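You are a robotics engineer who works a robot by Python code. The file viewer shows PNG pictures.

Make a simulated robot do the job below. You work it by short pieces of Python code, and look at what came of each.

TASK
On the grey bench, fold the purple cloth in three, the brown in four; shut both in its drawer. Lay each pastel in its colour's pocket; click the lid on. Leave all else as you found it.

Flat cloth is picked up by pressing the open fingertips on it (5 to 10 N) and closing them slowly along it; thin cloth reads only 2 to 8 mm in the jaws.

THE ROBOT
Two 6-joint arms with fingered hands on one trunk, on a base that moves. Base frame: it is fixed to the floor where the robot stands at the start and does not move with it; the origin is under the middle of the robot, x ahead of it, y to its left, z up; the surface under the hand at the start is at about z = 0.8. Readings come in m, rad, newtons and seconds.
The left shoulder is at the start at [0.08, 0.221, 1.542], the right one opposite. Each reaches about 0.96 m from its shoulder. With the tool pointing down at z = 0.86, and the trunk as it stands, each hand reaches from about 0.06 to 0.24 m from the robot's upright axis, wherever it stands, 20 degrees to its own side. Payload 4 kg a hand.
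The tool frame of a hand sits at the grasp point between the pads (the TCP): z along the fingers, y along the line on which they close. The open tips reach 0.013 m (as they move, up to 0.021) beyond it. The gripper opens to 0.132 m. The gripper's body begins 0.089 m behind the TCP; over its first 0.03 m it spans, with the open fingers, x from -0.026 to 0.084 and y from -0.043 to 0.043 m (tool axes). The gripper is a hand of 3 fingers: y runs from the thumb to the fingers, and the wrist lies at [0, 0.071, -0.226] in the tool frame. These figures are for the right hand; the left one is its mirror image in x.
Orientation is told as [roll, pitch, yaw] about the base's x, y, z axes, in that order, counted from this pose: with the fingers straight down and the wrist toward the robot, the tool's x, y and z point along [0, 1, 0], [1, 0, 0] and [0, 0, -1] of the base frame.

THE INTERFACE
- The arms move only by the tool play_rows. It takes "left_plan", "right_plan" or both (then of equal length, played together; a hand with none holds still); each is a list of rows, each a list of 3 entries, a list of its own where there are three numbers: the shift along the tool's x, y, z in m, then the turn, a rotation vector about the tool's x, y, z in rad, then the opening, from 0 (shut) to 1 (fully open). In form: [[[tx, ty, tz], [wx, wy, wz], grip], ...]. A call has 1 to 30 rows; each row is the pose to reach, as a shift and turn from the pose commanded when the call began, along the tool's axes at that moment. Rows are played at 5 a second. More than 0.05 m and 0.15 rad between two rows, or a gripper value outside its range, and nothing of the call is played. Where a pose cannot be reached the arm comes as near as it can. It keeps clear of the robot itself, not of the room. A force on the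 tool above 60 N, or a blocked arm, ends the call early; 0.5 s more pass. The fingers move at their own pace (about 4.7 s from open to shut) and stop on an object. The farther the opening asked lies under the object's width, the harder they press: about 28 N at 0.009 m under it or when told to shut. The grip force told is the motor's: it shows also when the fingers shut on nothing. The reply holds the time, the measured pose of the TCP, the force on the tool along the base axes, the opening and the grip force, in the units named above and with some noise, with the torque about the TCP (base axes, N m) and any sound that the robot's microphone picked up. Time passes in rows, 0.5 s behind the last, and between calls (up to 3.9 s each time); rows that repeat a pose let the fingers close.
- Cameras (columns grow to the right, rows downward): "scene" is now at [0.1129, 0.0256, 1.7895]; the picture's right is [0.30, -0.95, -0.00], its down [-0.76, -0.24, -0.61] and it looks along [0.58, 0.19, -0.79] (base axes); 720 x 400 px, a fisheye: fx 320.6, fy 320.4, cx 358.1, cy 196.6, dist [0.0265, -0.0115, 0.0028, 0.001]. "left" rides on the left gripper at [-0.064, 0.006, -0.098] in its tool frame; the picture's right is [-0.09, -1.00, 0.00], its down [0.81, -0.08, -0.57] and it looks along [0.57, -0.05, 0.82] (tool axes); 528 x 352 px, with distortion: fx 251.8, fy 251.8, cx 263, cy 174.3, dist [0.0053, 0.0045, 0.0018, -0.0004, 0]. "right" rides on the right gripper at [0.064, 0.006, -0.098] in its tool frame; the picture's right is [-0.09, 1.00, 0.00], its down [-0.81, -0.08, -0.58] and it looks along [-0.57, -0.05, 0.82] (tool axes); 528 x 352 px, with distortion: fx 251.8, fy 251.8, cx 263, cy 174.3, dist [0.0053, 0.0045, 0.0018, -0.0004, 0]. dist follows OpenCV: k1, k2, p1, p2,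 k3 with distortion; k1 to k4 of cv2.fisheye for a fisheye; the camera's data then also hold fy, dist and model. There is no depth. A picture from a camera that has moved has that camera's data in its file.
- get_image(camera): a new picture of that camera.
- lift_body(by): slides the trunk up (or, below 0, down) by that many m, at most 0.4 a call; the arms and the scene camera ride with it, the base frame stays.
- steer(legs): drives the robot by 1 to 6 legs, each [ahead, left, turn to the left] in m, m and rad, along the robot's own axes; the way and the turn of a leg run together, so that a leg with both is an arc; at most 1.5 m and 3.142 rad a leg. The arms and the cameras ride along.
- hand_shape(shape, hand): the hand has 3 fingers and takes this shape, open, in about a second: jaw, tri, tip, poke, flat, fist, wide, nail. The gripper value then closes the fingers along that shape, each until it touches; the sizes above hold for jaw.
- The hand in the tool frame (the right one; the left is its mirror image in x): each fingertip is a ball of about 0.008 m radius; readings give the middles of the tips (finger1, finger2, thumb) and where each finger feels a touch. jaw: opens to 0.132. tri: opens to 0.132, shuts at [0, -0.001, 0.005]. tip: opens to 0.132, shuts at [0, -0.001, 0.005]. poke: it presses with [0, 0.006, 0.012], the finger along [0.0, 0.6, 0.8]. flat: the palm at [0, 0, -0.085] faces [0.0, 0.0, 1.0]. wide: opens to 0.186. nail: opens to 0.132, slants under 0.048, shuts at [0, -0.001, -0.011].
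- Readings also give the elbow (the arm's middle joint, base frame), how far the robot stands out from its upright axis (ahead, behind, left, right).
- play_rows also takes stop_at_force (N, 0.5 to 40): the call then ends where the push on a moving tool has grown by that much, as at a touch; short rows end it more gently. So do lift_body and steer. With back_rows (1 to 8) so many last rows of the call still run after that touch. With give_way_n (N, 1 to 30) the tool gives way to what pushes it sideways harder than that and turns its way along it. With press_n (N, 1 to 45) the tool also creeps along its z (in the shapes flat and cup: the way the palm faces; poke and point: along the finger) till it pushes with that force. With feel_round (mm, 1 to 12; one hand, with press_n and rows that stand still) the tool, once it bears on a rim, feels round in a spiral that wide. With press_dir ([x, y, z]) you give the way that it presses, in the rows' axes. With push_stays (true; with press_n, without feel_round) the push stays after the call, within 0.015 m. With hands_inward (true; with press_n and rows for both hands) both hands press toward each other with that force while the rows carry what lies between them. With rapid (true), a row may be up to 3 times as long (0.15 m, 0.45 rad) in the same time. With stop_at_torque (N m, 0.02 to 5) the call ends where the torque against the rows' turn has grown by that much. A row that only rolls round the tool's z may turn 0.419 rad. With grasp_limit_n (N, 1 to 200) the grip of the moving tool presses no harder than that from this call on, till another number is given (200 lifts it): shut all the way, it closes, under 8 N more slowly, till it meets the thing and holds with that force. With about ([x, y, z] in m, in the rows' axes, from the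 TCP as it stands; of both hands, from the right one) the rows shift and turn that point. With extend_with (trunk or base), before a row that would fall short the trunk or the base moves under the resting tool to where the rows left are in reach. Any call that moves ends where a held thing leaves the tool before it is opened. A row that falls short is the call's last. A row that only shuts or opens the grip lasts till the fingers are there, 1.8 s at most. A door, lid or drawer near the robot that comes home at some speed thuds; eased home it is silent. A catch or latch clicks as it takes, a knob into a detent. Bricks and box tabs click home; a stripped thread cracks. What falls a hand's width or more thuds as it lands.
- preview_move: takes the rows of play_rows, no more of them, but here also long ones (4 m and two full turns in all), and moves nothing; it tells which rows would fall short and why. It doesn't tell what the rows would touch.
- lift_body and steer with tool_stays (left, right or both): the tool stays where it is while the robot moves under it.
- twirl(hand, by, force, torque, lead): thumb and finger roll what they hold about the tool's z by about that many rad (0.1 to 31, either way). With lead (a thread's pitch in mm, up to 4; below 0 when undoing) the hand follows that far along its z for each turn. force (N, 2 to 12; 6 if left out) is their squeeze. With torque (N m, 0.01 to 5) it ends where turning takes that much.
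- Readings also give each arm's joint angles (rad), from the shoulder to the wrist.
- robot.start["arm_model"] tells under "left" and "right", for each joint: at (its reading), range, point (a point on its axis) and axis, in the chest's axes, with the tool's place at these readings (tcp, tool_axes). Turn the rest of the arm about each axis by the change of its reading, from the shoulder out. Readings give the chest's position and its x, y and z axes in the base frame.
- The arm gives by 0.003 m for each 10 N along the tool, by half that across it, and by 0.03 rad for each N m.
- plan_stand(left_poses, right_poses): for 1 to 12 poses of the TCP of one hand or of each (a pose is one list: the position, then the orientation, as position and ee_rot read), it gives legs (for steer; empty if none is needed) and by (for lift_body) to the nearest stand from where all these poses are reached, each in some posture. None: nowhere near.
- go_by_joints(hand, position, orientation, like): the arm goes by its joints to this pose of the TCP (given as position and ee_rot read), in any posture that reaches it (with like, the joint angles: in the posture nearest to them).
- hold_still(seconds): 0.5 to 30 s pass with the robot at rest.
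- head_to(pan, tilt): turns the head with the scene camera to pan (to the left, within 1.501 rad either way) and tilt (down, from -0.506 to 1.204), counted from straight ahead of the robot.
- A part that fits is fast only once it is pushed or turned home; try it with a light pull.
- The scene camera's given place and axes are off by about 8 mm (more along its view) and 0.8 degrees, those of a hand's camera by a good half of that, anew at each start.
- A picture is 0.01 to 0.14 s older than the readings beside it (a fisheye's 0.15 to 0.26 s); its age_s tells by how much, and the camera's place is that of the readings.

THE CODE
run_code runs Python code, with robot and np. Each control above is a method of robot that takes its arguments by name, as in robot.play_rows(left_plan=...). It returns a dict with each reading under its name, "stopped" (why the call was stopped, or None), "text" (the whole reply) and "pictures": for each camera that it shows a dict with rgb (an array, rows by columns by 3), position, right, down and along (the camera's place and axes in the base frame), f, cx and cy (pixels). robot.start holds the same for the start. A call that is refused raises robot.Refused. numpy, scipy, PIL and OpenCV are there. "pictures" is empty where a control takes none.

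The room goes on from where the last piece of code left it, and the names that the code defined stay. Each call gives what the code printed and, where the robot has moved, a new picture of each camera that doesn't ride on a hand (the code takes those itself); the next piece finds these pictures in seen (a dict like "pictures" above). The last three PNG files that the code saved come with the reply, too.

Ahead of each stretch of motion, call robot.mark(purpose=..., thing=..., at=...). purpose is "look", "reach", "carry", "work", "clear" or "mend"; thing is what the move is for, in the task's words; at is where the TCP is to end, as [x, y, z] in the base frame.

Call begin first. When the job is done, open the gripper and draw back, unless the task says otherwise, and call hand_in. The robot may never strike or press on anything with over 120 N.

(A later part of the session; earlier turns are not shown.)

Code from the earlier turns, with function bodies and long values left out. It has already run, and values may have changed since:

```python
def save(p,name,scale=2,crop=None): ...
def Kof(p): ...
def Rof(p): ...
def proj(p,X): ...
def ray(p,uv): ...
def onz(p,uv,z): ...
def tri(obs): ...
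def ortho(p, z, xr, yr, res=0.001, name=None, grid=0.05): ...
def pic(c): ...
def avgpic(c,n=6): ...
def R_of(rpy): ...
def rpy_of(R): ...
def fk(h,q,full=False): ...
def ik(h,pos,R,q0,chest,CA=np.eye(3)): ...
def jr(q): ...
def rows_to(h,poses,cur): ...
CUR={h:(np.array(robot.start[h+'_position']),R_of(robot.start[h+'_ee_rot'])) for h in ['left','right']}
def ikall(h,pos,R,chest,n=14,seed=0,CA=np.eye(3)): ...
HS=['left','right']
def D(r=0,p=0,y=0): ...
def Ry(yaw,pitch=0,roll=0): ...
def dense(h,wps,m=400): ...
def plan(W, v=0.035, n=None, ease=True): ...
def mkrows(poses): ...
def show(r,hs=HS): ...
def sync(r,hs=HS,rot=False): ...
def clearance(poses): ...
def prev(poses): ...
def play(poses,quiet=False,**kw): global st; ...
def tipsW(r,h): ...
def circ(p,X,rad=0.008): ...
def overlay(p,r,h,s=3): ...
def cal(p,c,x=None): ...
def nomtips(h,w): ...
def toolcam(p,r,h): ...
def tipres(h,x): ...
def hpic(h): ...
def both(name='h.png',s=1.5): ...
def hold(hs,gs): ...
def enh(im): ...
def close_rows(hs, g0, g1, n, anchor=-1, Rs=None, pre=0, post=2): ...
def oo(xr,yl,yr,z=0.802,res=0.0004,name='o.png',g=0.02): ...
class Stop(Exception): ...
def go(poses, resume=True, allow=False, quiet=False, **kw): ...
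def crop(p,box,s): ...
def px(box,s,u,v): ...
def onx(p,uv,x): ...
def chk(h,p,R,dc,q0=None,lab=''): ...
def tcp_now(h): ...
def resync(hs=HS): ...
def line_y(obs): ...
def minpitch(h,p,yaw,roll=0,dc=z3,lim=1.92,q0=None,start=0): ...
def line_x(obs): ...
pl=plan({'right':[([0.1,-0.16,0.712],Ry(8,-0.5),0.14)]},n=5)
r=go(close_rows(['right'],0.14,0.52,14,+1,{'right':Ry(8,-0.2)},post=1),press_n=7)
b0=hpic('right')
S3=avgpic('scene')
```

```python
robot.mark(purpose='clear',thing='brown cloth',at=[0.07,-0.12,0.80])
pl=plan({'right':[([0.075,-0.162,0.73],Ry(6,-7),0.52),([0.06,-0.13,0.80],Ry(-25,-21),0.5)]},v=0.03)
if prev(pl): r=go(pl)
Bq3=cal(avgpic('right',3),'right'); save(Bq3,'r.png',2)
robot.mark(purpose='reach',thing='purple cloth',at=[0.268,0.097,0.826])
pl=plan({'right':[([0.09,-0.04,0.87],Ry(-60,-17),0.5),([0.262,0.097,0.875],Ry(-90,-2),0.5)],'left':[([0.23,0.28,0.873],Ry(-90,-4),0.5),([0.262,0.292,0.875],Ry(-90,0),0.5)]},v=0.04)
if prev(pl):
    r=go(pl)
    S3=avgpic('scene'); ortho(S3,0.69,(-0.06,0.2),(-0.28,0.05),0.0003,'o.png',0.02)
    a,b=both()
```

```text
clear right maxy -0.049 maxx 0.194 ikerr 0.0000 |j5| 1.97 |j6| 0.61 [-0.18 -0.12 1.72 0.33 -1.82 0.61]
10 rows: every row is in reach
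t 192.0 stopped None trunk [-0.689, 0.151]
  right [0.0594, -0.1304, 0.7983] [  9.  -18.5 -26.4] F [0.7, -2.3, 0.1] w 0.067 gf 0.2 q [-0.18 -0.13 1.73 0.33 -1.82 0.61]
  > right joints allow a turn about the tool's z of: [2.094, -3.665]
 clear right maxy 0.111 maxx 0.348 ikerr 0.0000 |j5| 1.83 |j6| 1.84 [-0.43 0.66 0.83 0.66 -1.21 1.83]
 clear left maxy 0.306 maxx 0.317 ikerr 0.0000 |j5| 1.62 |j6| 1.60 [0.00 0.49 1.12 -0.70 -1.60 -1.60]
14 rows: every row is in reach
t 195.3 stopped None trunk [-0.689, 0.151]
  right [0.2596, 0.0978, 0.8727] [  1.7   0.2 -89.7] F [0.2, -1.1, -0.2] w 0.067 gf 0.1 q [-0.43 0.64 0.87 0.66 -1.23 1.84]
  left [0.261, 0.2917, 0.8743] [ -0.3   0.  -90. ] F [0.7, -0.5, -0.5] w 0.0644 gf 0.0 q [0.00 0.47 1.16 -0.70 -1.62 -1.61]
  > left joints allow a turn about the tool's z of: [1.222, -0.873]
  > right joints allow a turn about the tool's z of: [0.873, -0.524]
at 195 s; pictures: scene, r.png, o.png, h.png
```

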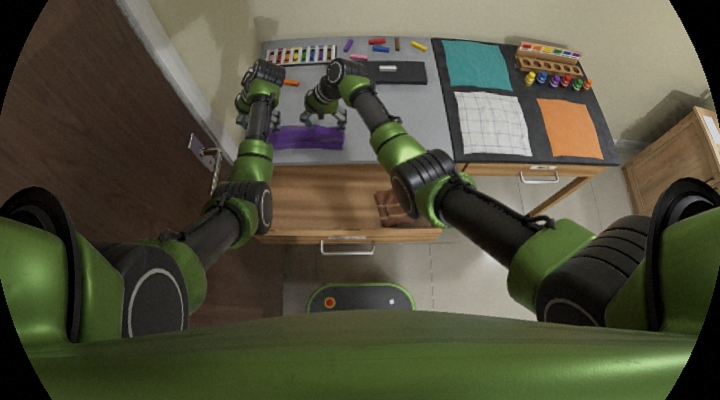

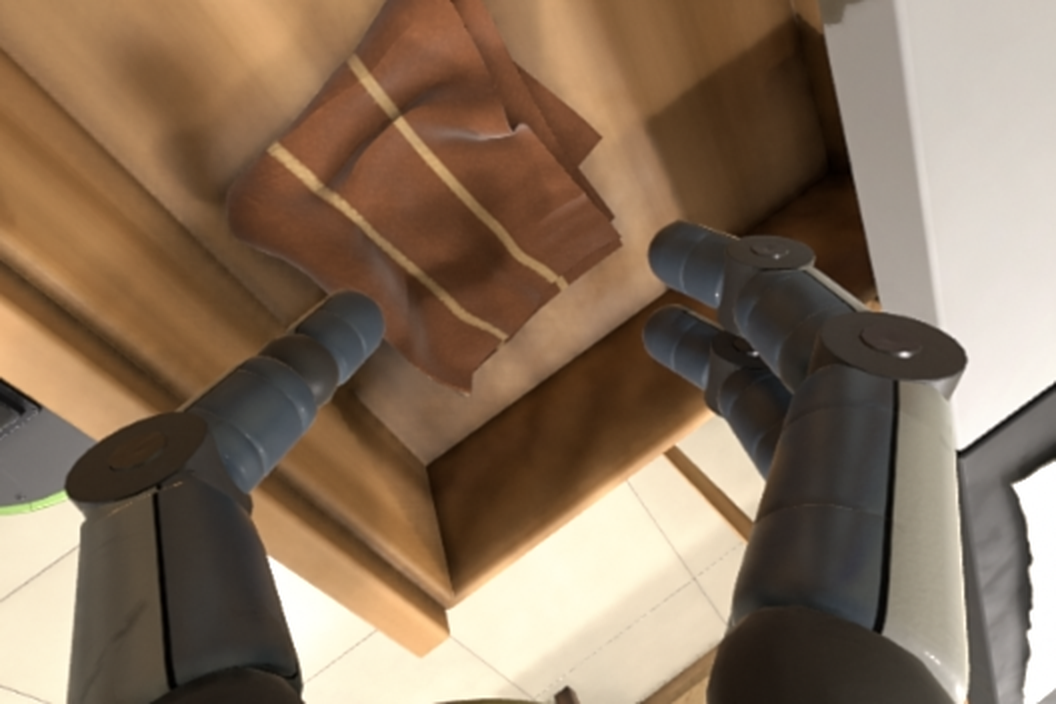

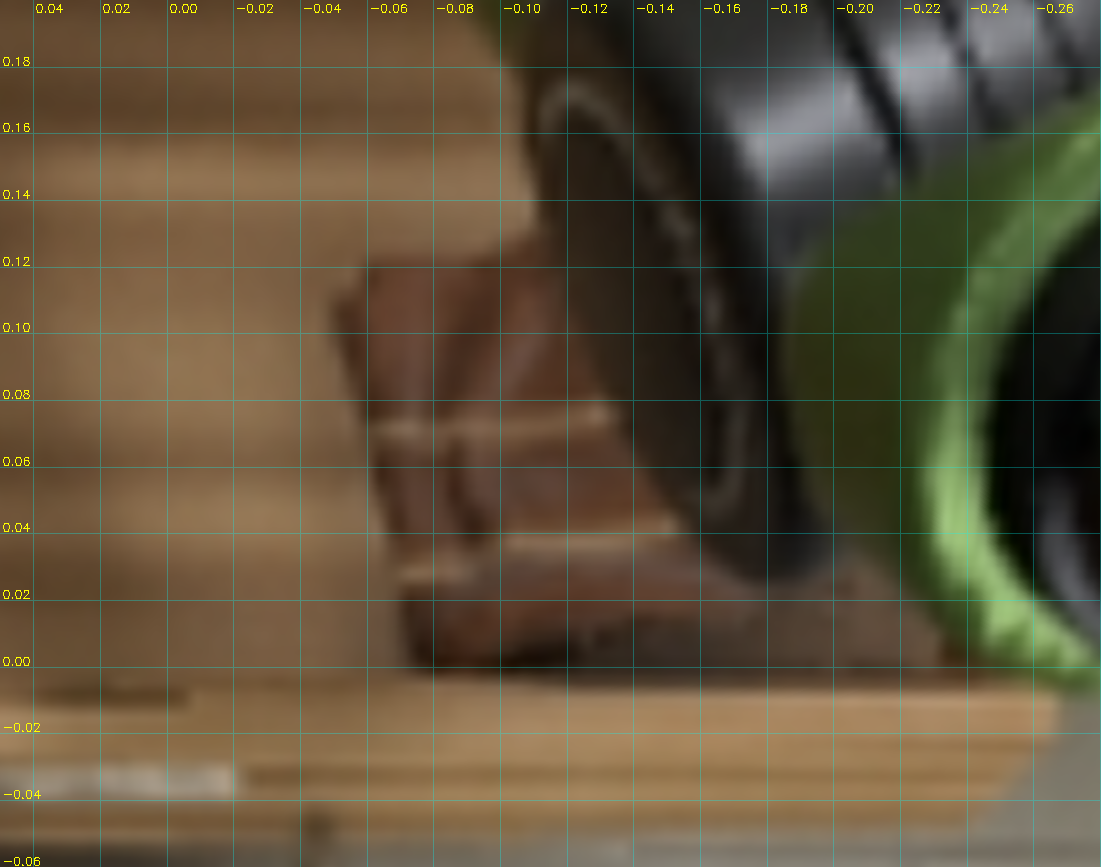

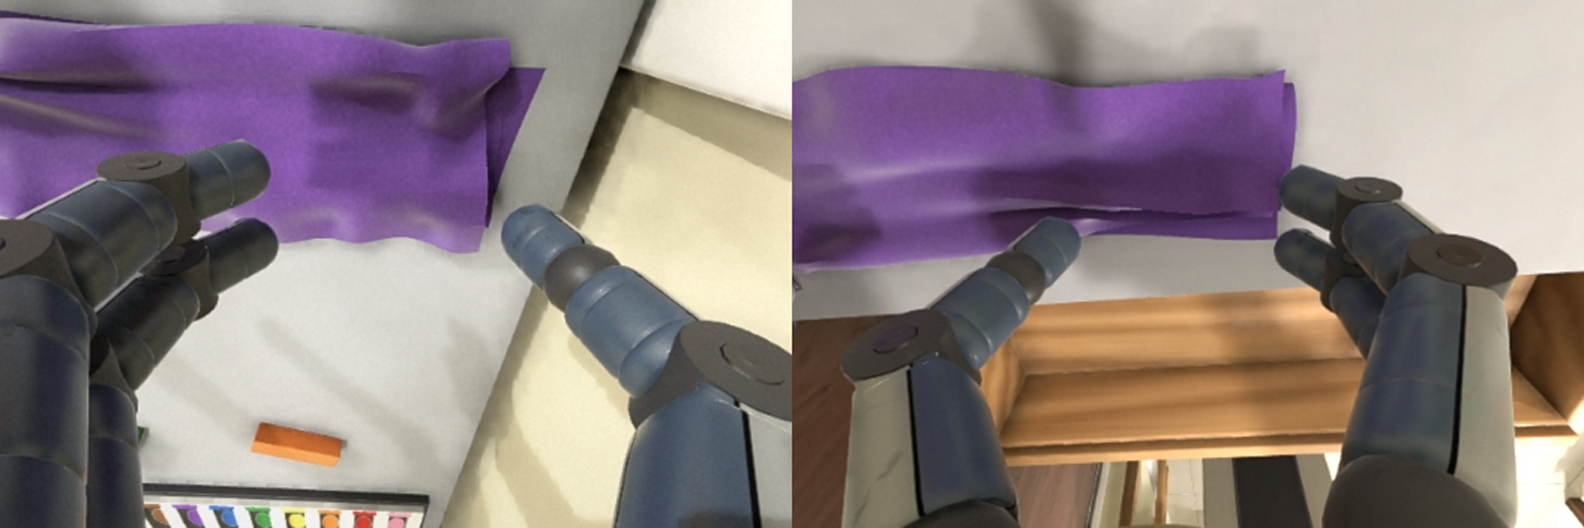

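```python
robot.mark(purpose='reach',thing='purple cloth',at=[0.262,0.288,0.828])
st=robot.lift_body(by=-0.042); resync(); print([CUR[h][0] for h in HS])
a,b=oo((0.19,0.34),(0.2,0.38),(0.01,0.19),z=0.808,res=0.0003)
for h in HS: print(h,tipsW(st,h))
```

```text
[array([0.262, 0.292, 0.833]), array([0.26 , 0.098, 0.832])]
left [[0.249 0.251 0.827]
 [0.274 0.252 0.827]
 [0.261 0.333 0.829]]
right [[0.273 0.055 0.827]
 [0.248 0.057 0.826]
 [0.26  0.14  0.827]]
at 197 s; pictures: scene, a.png, b.png, o.png
```

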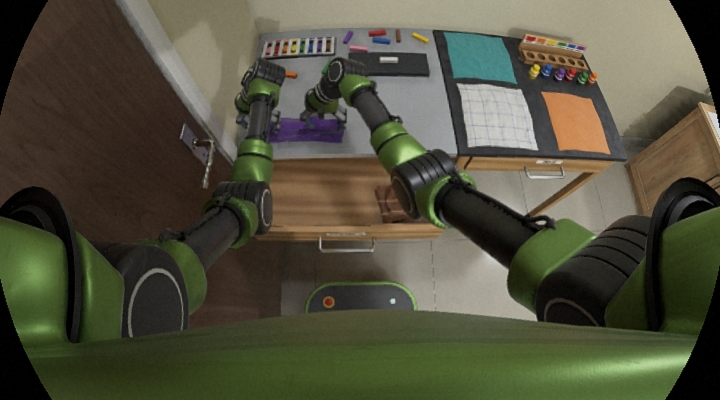

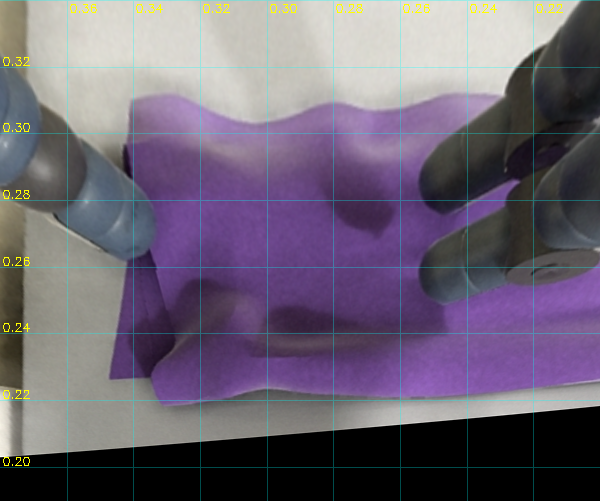

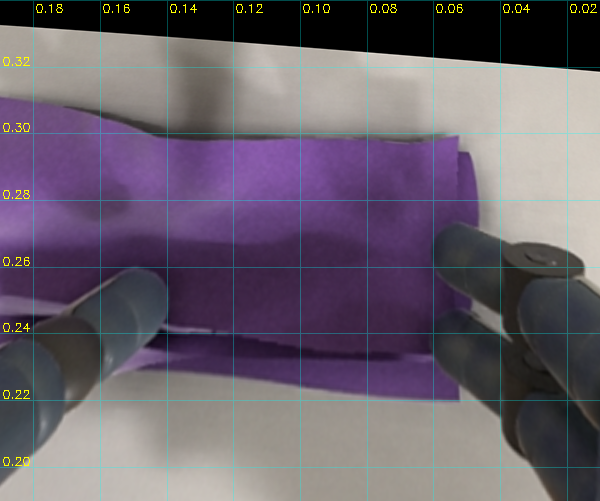

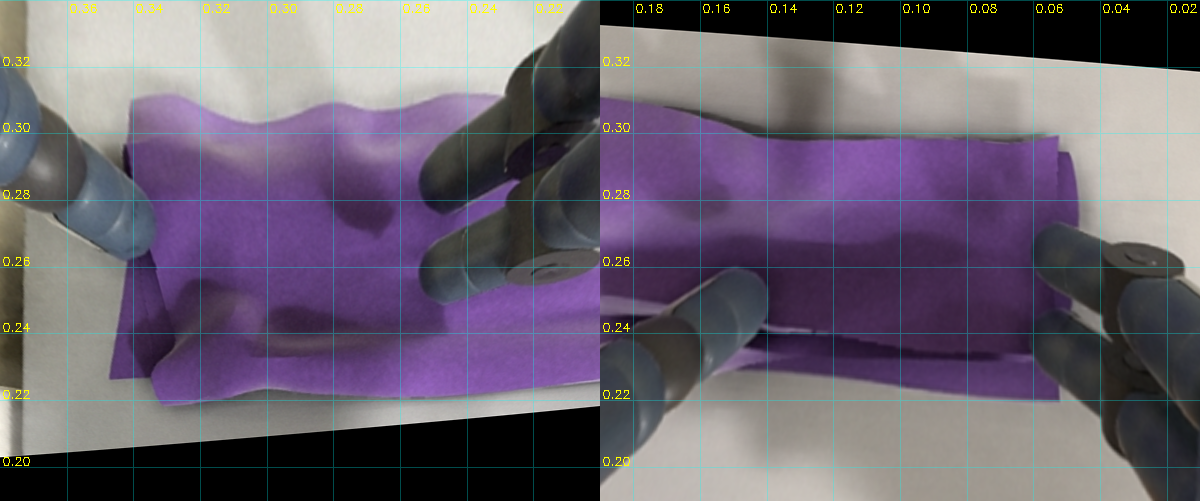

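```python
pl=plan({'left':[([0.265,0.284,0.821],Ry(-90),0.46)],'right':[([0.265,0.101,0.821],Ry(-90),0.46)]},n=3)
r=go(pl,quiet=True)
robot.mark(purpose='work',thing='purple cloth',at=[0.265,0.255,0.815])
pl=close_rows(['left'],0.46,0.18,11,+0.9,pre=5,post=0); pl.update(close_rows(['right'],0.46,0.18,11,-0.9,pre=5,post=0))
if prev(pl): r=go(pl,press_n=8)
print(r['left_torque'],r['right_torque'])
a,b=both()
S3=avgpic('scene'); ortho(S3,0.805,(0.15,0.4),(0,0.4),0.0004,'s.png')
```

```text
clear left maxy 0.298 maxx 0.320 ikerr 0.0000 |j5| 1.60 |j6| 1.56 [-0.04 0.50 1.08 -0.70 -1.60 -1.54]
 clear right maxy 0.132 maxx 0.355 ikerr 0.0000 |j5| 1.18 |j6| 1.80 [-0.45 0.77 0.60 0.69 -1.13 1.79]
16 rows: every row is in reach
t 202.2 stopped None trunk [-0.647, 0.193]
  left [0.2641, 0.2665, 0.8138] [  0.   -0.1 -90. ] F [0.5, -1.0, 5.8] w 0.0158 gf 2.4 q [-0.04 0.49 1.07 -0.70 -1.59 -1.53]
  right [0.2676, 0.1178, 0.8144] [  0.1   0.3 -90.3] F [0.3, -0.1, 12.8] w 0.023 gf 0.0 q [-0.45 0.79 0.55 0.71 -1.10 1.77]
  > left joints allow a turn about the tool's z of: [1.396, -4.712]
  > right joints allow a turn about the tool's z of: [0.873, 0.0]
[0.1, 0.11, 0.0] [0.08, 0.13, -0.01]
at 203 s; pictures: scene, h.png, s.png
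```

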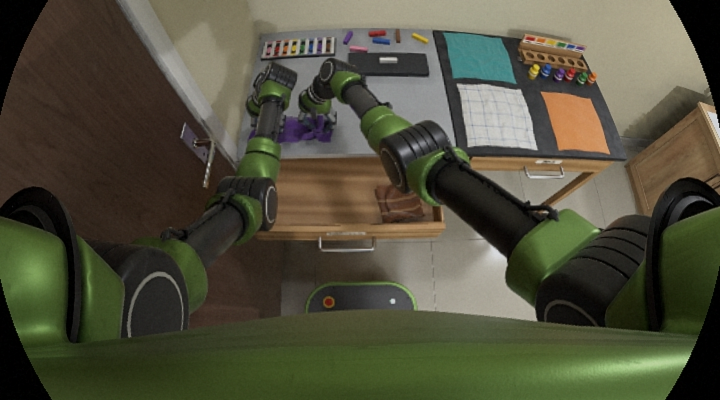

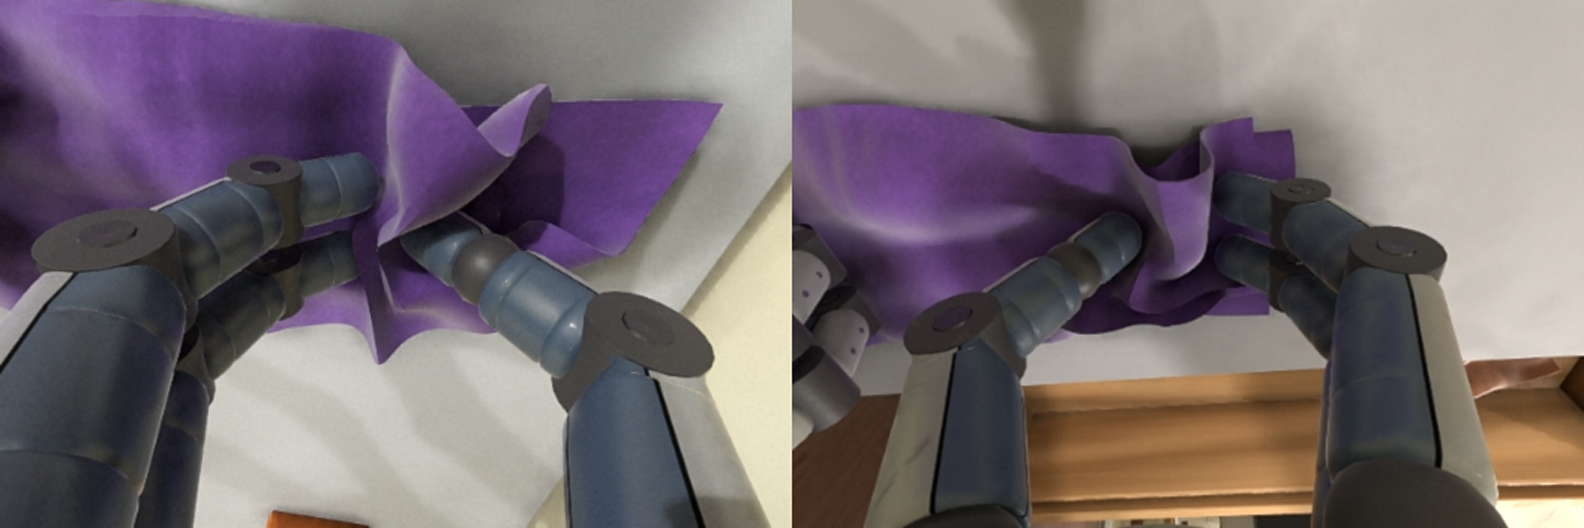

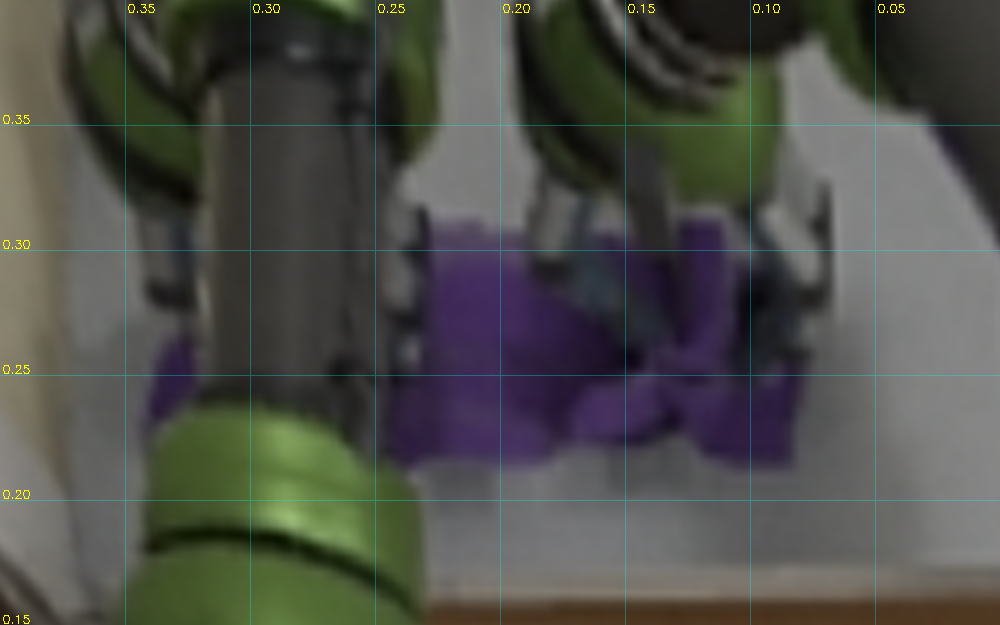

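```python
robot.mark(purpose='mend',thing='purple cloth',at=[0.265,0.284,0.815])
pl=close_rows(['left'],0.14,0.47,12,+0.85,{'left':Ry(-90,0,-0.3)},post=1)
pl['right']=close_rows(['right'],0.18,0.0,6,-0.9,post=7)['right']
r=go(pl,press_n=7)
print(r['left_torque'],r['right_torque'])
a,b=both()
```

```text
t 205.9 stopped None trunk [-0.647, 0.193]
  left [0.2645, 0.2853, 0.8156] [ -0.1  -0.1 -90. ] F [0.8, -1.5, 8.2] w 0.0648 gf 8.5 q [-0.01 0.49 1.08 -0.70 -1.58 -1.56]
  right [0.2673, 0.1272, 0.8124] [ -0.1   0.  -90.3] F [0.7, -1.8, 6.3] w 0.014 gf 27.9 q [-0.46 0.83 0.47 0.72 -1.06 1.75]
  > left joints allow a turn about the tool's z of: [1.222, -2.094]
  > right joints allow a turn about the tool's z of: [0.873, 0.0]
[0.16, 0.17, 0.02] [0.06, 0.1, 0.04]
at 206 s; pictures: scene, h.png
```

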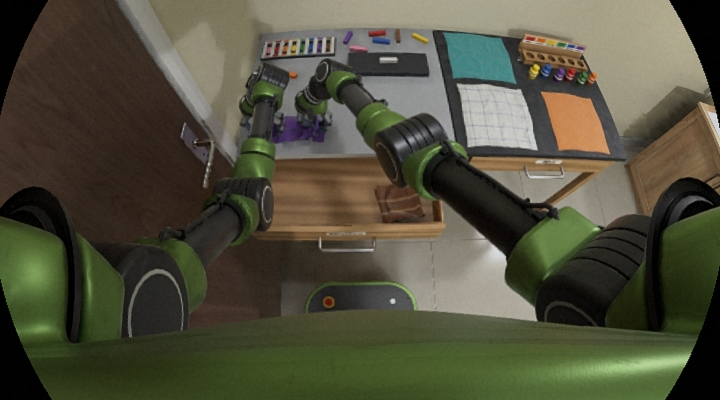

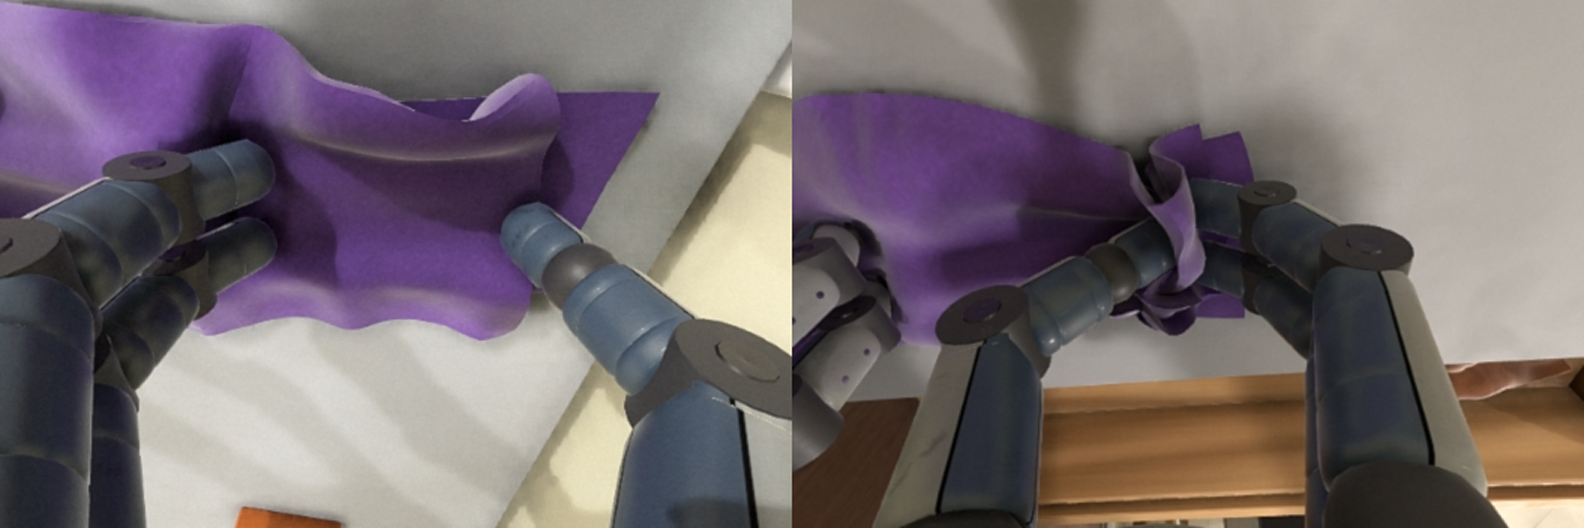

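```python
robot.mark(purpose='work',thing='purple cloth',at=[0.265,0.305,0.815])
pl=close_rows(['left'],0.47,0.2,12,-1.0,{'left':Ry(-90,0,0.2)},pre=2,post=0)
pr=CUR['right'][0]
pl['right']=[(pr+[0,(0.47-g)*0.14,0],CUR['right'][1],0) for _,_,g in pl['left']]
if prev(pl): r=go(pl,press_n=10)
print(r['left_torque'],r['right_torque'])
a,b=both()
```

```text
clear left maxy 0.317 maxx 0.319 ikerr 0.0000 |j5| 1.57 |j6| 1.57 [0.02 0.50 1.05 -0.70 -1.55 -1.57]
 clear right maxy 0.179 maxx 0.357 ikerr 0.0096 |j5| 1.03 |j6| 1.71 [-0.52 0.96 0.21 0.78 -0.91 1.67]
14 rows: right hand would fall short: row 9, 10, 11, 12, 13, 14 (row 9: the arm is stretched; short by 0.005 m and 0.0 rad; the last pose is in reach with the trunk moved by -0.3 m; with extend_with the robot looks for a place from which the rows are in reach)
[0.16, 0.17, 0.02] [0.06, 0.1, 0.04]
at 206 s; pictures: scene, h.png
```

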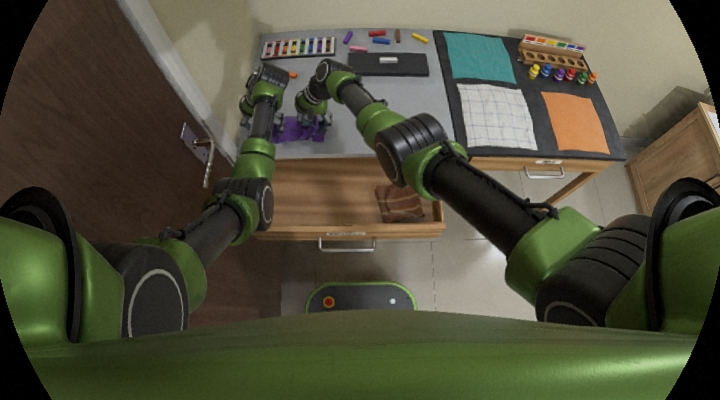

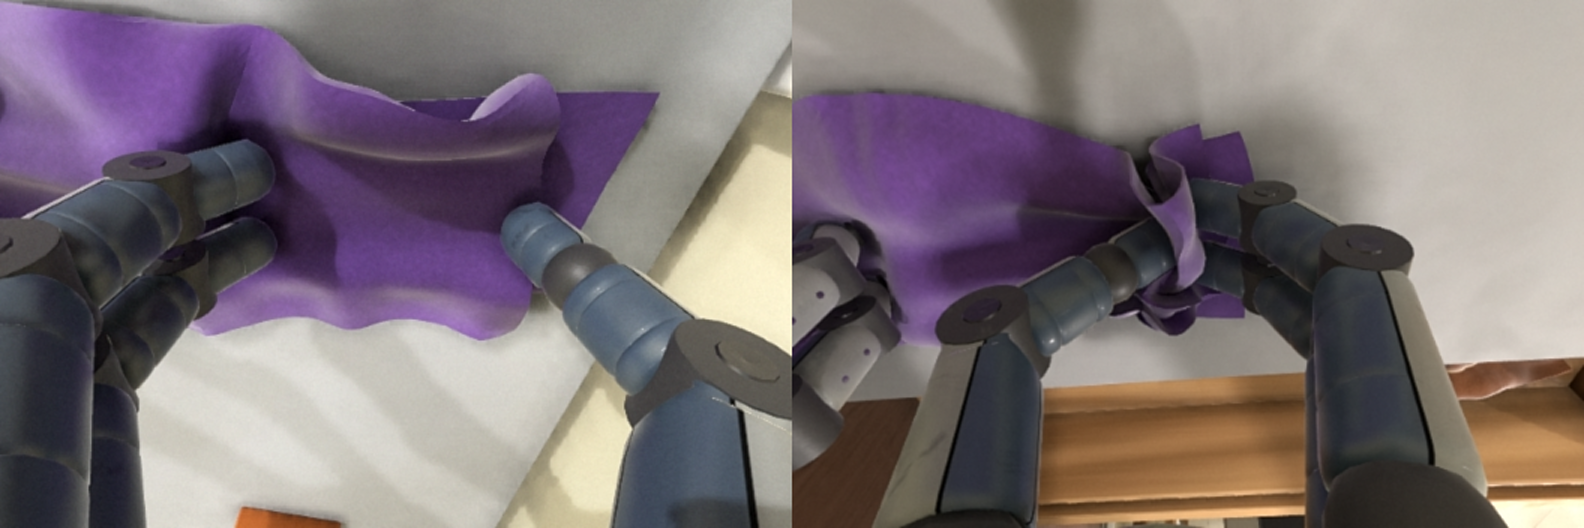

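```python
pl=close_rows(['left'],0.47,0.2,12,-1.0,{'left':Ry(-90,0,0.2)},pre=2,post=0)
pl['right']=[(pr+[0,(0.47-g)*0.14,0.002*(0.47-g)/0.27],Ry(-90,-8*(0.47-g)/0.27,6*(0.47-g)/0.27),0) for _,_,g in pl['left']]
if prev(pl): r=go(pl,press_n=9)
print(r['left_torque'],r['right_torque'])
a,b=both()
```

```text
clear left maxy 0.317 maxx 0.319 ikerr 0.0000 |j5| 1.57 |j6| 1.57 [0.02 0.50 1.05 -0.70 -1.55 -1.57]
 clear right maxy 0.169 maxx 0.357 ikerr 0.0000 |j5| 1.03 |j6| 1.72 [-0.51 0.73 0.62 0.79 -0.96 1.68]
14 rows: every row is in reach
t 209.3 stopped None trunk [-0.647, 0.193]
  left [0.2647, 0.3027, 0.8129] [ -0.1   0.  -90.1] F [0.0, -1.7, 6.3] w 0.0184 gf 2.8 q [0.02 0.49 1.07 -0.70 -1.55 -1.58]
  right [0.2665, 0.1642, 0.8137] [  7.8   5.7 -89.5] F [1.6, -3.0, 7.7] w 0.0133 gf 28.4 q [-0.51 0.71 0.67 0.77 -0.98 1.71]
  > left joints allow a turn about the tool's z of: [1.222, -1.396]
  > right joints allow a turn about the tool's z of: [0.873, -0.349]
[0.21, 0.13, 0.0] [0.17, 0.19, 0.08]
at 209 s; pictures: scene, h.png
```

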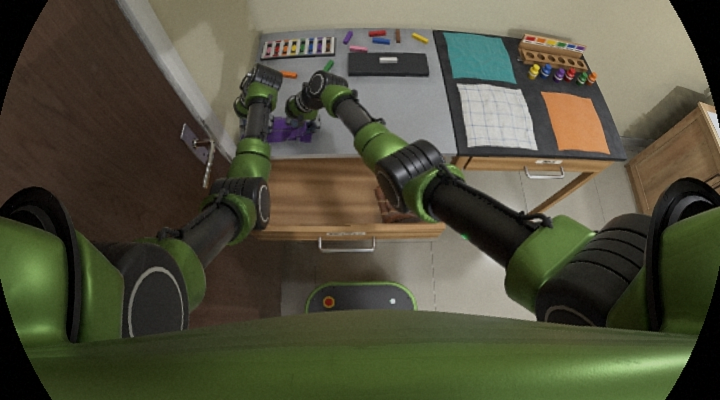

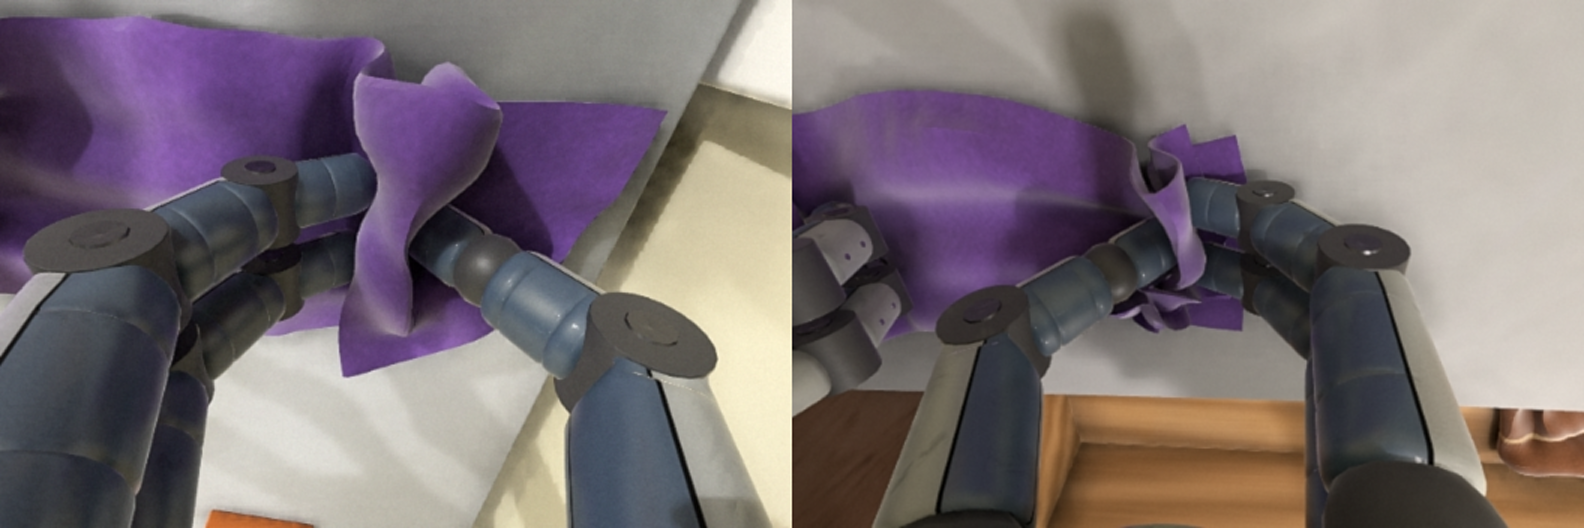

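```python
pl=close_rows(['left'],0.2,0.0,4,-0.5,post=2)
r=go(pl,press_n=8)
robot.mark(purpose='carry',thing='purple cloth',at=[0.235,0.27,0.865])
print(CUR['left'][0],CUR['right'][0])
d=CUR['left'][0][1]-CUR['right'][0][1]
pl=plan({'left':[([0.26,0.295,0.835],Ry(-90,-3),0),([0.24,0.265,0.865],Ry(-90,-6),0)],'right':[([0.26,0.295-d,0.835],Ry(-90,-7,4),0),([0.24,0.265-d,0.865],Ry(-90,-6,0),0)]},n=8)
if prev(pl): r=go(pl,resume=False,allow=True)
a,b=both()
S3=avgpic('scene'); save(S3,'s.png',10,(230,90,340,170))
```

```text
t 210.9 stopped None trunk [-0.647, 0.193]
  left [0.2649, 0.3078, 0.813] [  0.   -0.2 -90.1] F [0.2, -6.0, 7.5] w 0.0122 gf 27.9 q [0.03 0.49 1.07 -0.69 -1.54 -1.59]
  > left_mean force: [-0.16, -5.58, 7.25]
  > right_mean force: [1.12, 0.45, 6.87]
  > left joints allow a turn about the tool's z of: [1.222, -1.222]
[0.265 0.308 0.813] [0.267 0.164 0.814]
 clear left maxy 0.320 maxx 0.318 ikerr 0.0000 |j5| 1.68 |j6| 1.60 [-0.05 0.35 1.42 -0.71 -1.68 -1.60]
 clear right maxy 0.167 maxx 0.342 ikerr 0.0000 |j5| 1.26 |j6| 1.95 [-0.49 0.56 1.09 0.59 -1.26 1.95]
8 rows: every row is in reach
t 213.3 stopped None trunk [-0.647, 0.193]
  left [0.2399, 0.2661, 0.8609] [  5.7  -0.2 -90.3] F [0.6, -4.3, -0.3] w 0.0115 gf 28.1 q [-0.05 0.34 1.44 -0.70 -1.68 -1.60]
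  right [0.2388, 0.1229, 0.8615] [  6.   0. -90.] F [1.0, 3.5, -0.1] w 0.0094 gf 27.8 q [-0.50 0.55 1.12 0.59 -1.26 1.96]
  > left joints allow a turn about the tool's z of: [1.222, -0.524]
  > right joints allow a turn about the tool's z of: [0.873, -1.222]
at 213 s; pictures: scene, h.png, s.png
```

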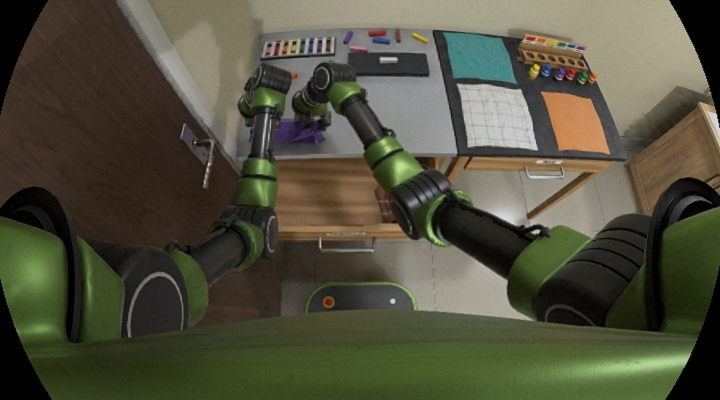

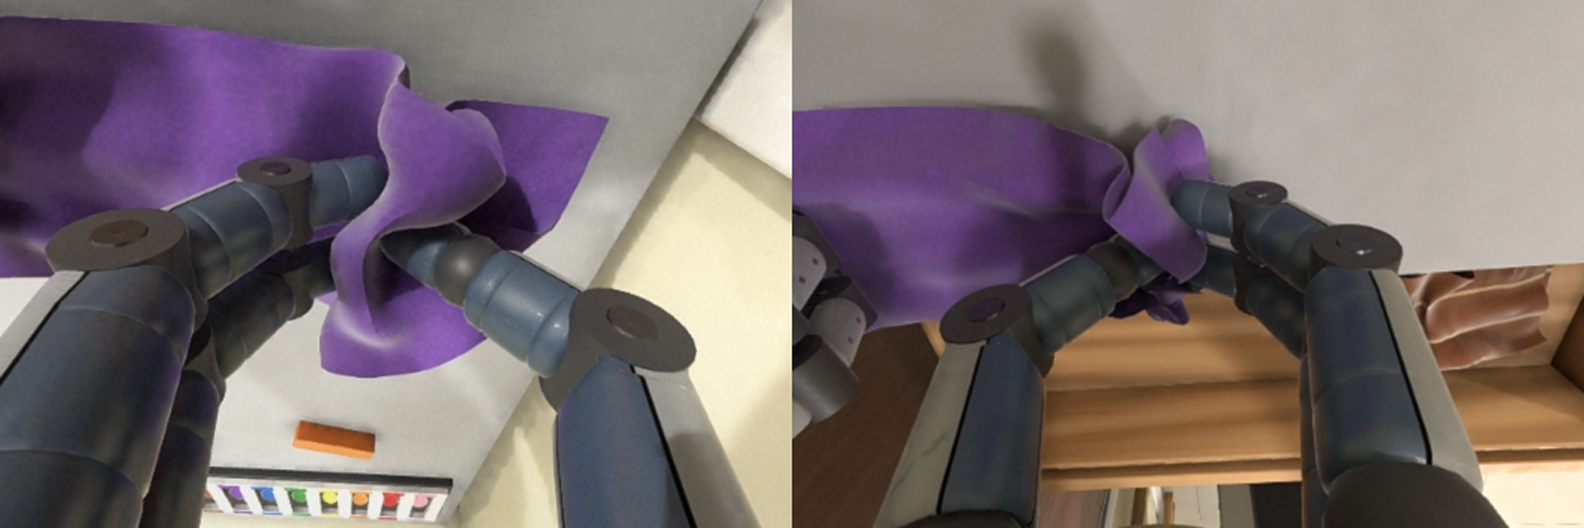

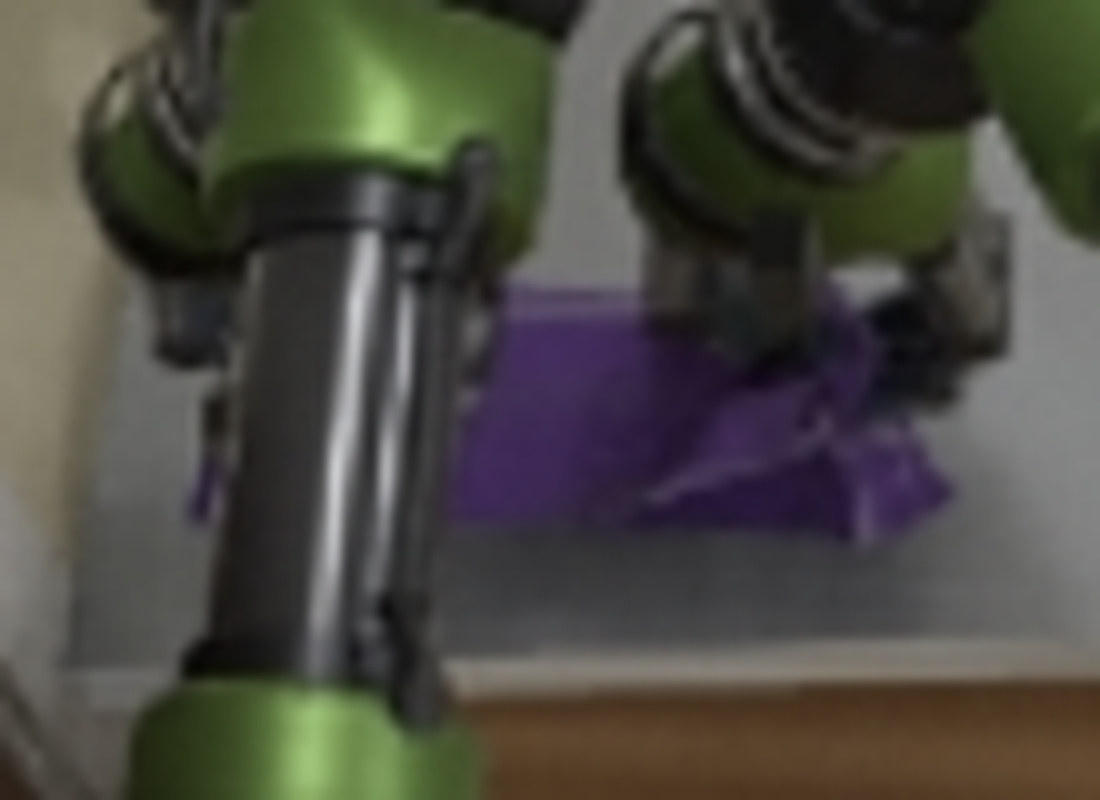

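```python
d=0.140
robot.mark(purpose='carry',thing='purple cloth',at=[0.035,0.188,0.785])
W={h:[([0.12,0.21-k,0.865],Ry(-90,-8),0),([0.05,0.19-k,0.83],Ry(-90,-4),0),([0.035,0.188-k,0.785],Ry(-90,0),0)] for h,k in [('left',0),('right',d)]}
pl=plan(W,v=0.025)
if prev(pl): r=go(pl,resume=False,allow=True)
print(r['stands out'])
a,b=both()
S3=avgpic('scene'); save(S3,'s.png',8,(250,150,400,260))
```

```text
clear left maxy 0.288 maxx 0.267 ikerr 0.0000 |j5| 1.88 |j6| 1.60 [-0.31 -0.11 1.77 -0.69 -1.84 -1.39]
 clear right maxy 0.133 maxx 0.315 ikerr 0.0000 |j5| 1.39 |j6| 2.10 [-0.55 -0.00 1.66 0.61 -1.30 2.06]
14 rows: every row is in reach
t 216.6 stopped None trunk [-0.647, 0.193]
  left [0.0339, 0.1897, 0.782] [ -0.4   0.  -90.3] F [1.1, -2.9, 0.2] w 0.0112 gf 27.9 q [-0.30 -0.12 1.77 -0.69 -1.83 -1.40]
  right [0.0332, 0.0491, 0.7812] [ -0.3   0.1 -90.1] F [1.0, 1.6, -0.1] w 0.0094 gf 28.5 q [-0.55 -0.01 1.66 0.61 -1.29 2.06]
  > left joints allow a turn about the tool's z of: [1.571, -0.175]
  > right joints allow a turn about the tool's z of: [0.698, -1.222]
[0.49, 0.29, 0.31, 0.32]
at 217 s; pictures: scene, h.png, s.png
```

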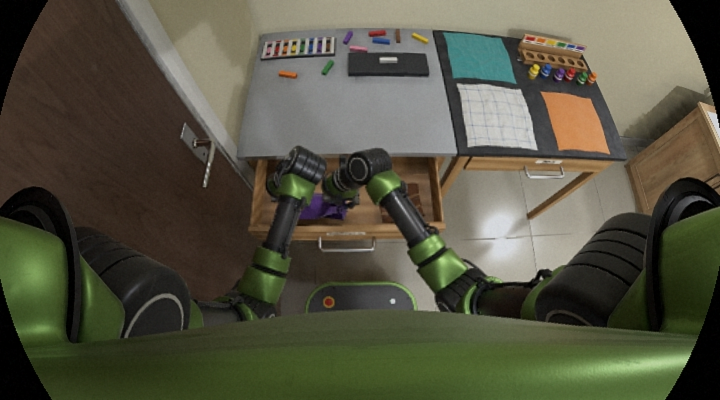

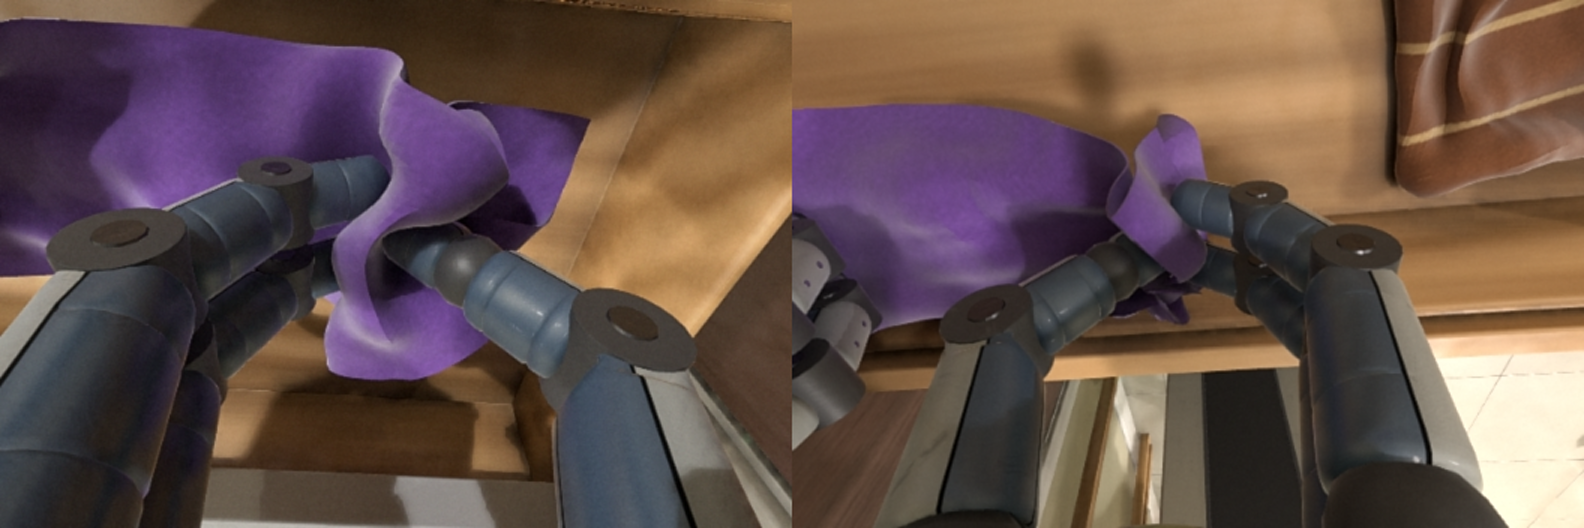

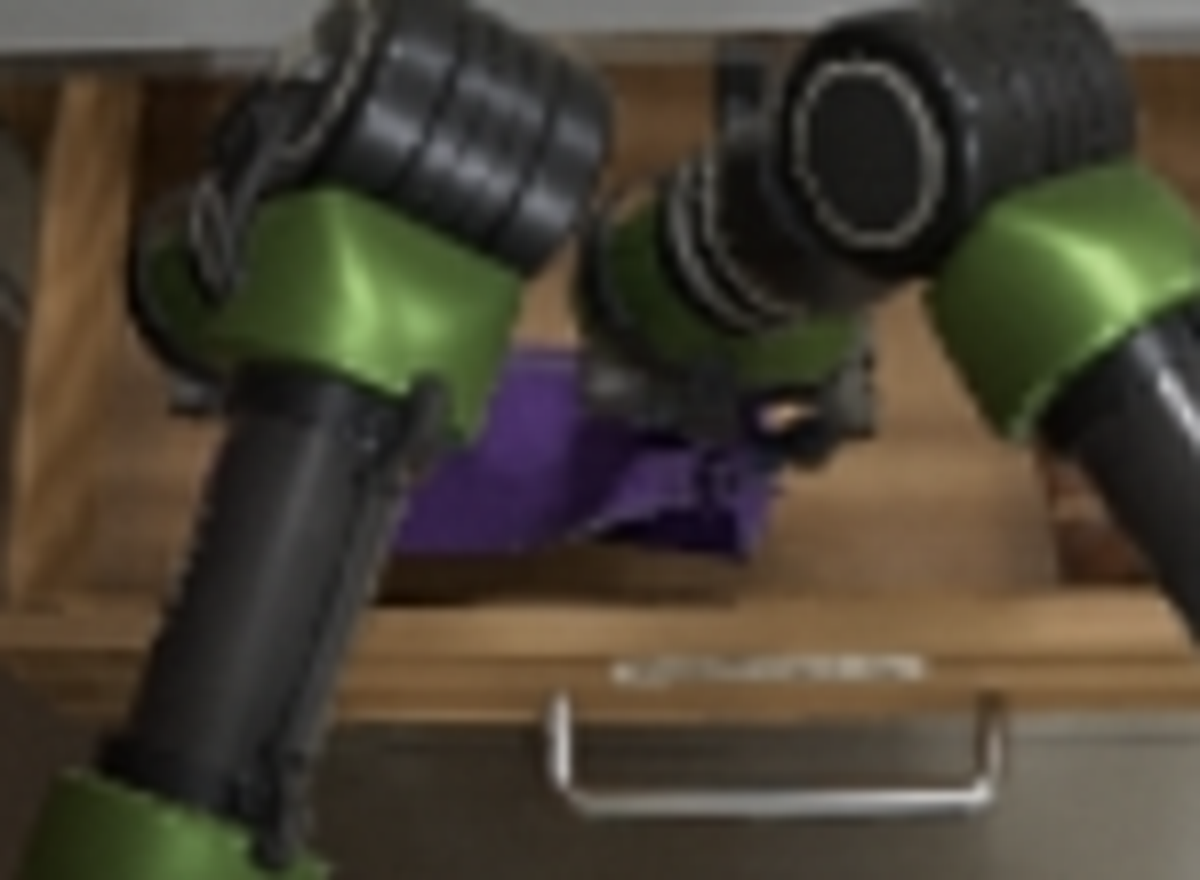

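```python
robot.mark(purpose='carry',thing='purple cloth',at=[0.075,0.188,0.695])
W={h:[([0.046,0.175-k,0.74],Ry(-90,0),0),([0.066,0.175-k,0.716],Ry(-90,0),0),([0.075,0.188-k,0.696],Ry(-90,0),0)] for h,k in [('left',0),('right',d)]}
pl=plan(W,n=12)
if prev(pl): r=go(pl,resume=False,allow=True)
a,b=both()
S3=avgpic('scene'); save(S3,'s.png',8,(250,150,400,260))
```

```text
clear left maxy 0.286 maxx 0.130 ikerr 0.0000 |j5| 1.83 |j6| 1.38 [-0.27 0.03 1.35 -0.67 -1.60 -1.24]
 clear right maxy 0.062 maxx 0.165 ikerr 0.0000 |j5| 1.30 |j6| 2.05 [-0.50 0.14 1.22 0.69 -1.10 1.83]
12 rows: every row is in reach
t 219.5 stopped None trunk [-0.647, 0.193]
  left [0.0731, 0.1896, 0.693] [ -0.4  -0.1 -90.3] F [0.9, -3.9, 0.1] w 0.0112 gf 28.5 q [-0.27 0.02 1.36 -0.67 -1.60 -1.25]
  right [0.073, 0.0482, 0.6925] [ -0.2   0.1 -90.1] F [0.6, 1.8, 0.2] w 0.0094 gf 27.9 q [-0.50 0.13 1.23 0.69 -1.09 1.83]
  > left joints allow a turn about the tool's z of: [1.571, -1.047]
  > right joints allow a turn about the tool's z of: [0.698, -1.745]
at 220 s; pictures: scene, h.png, s.png
```

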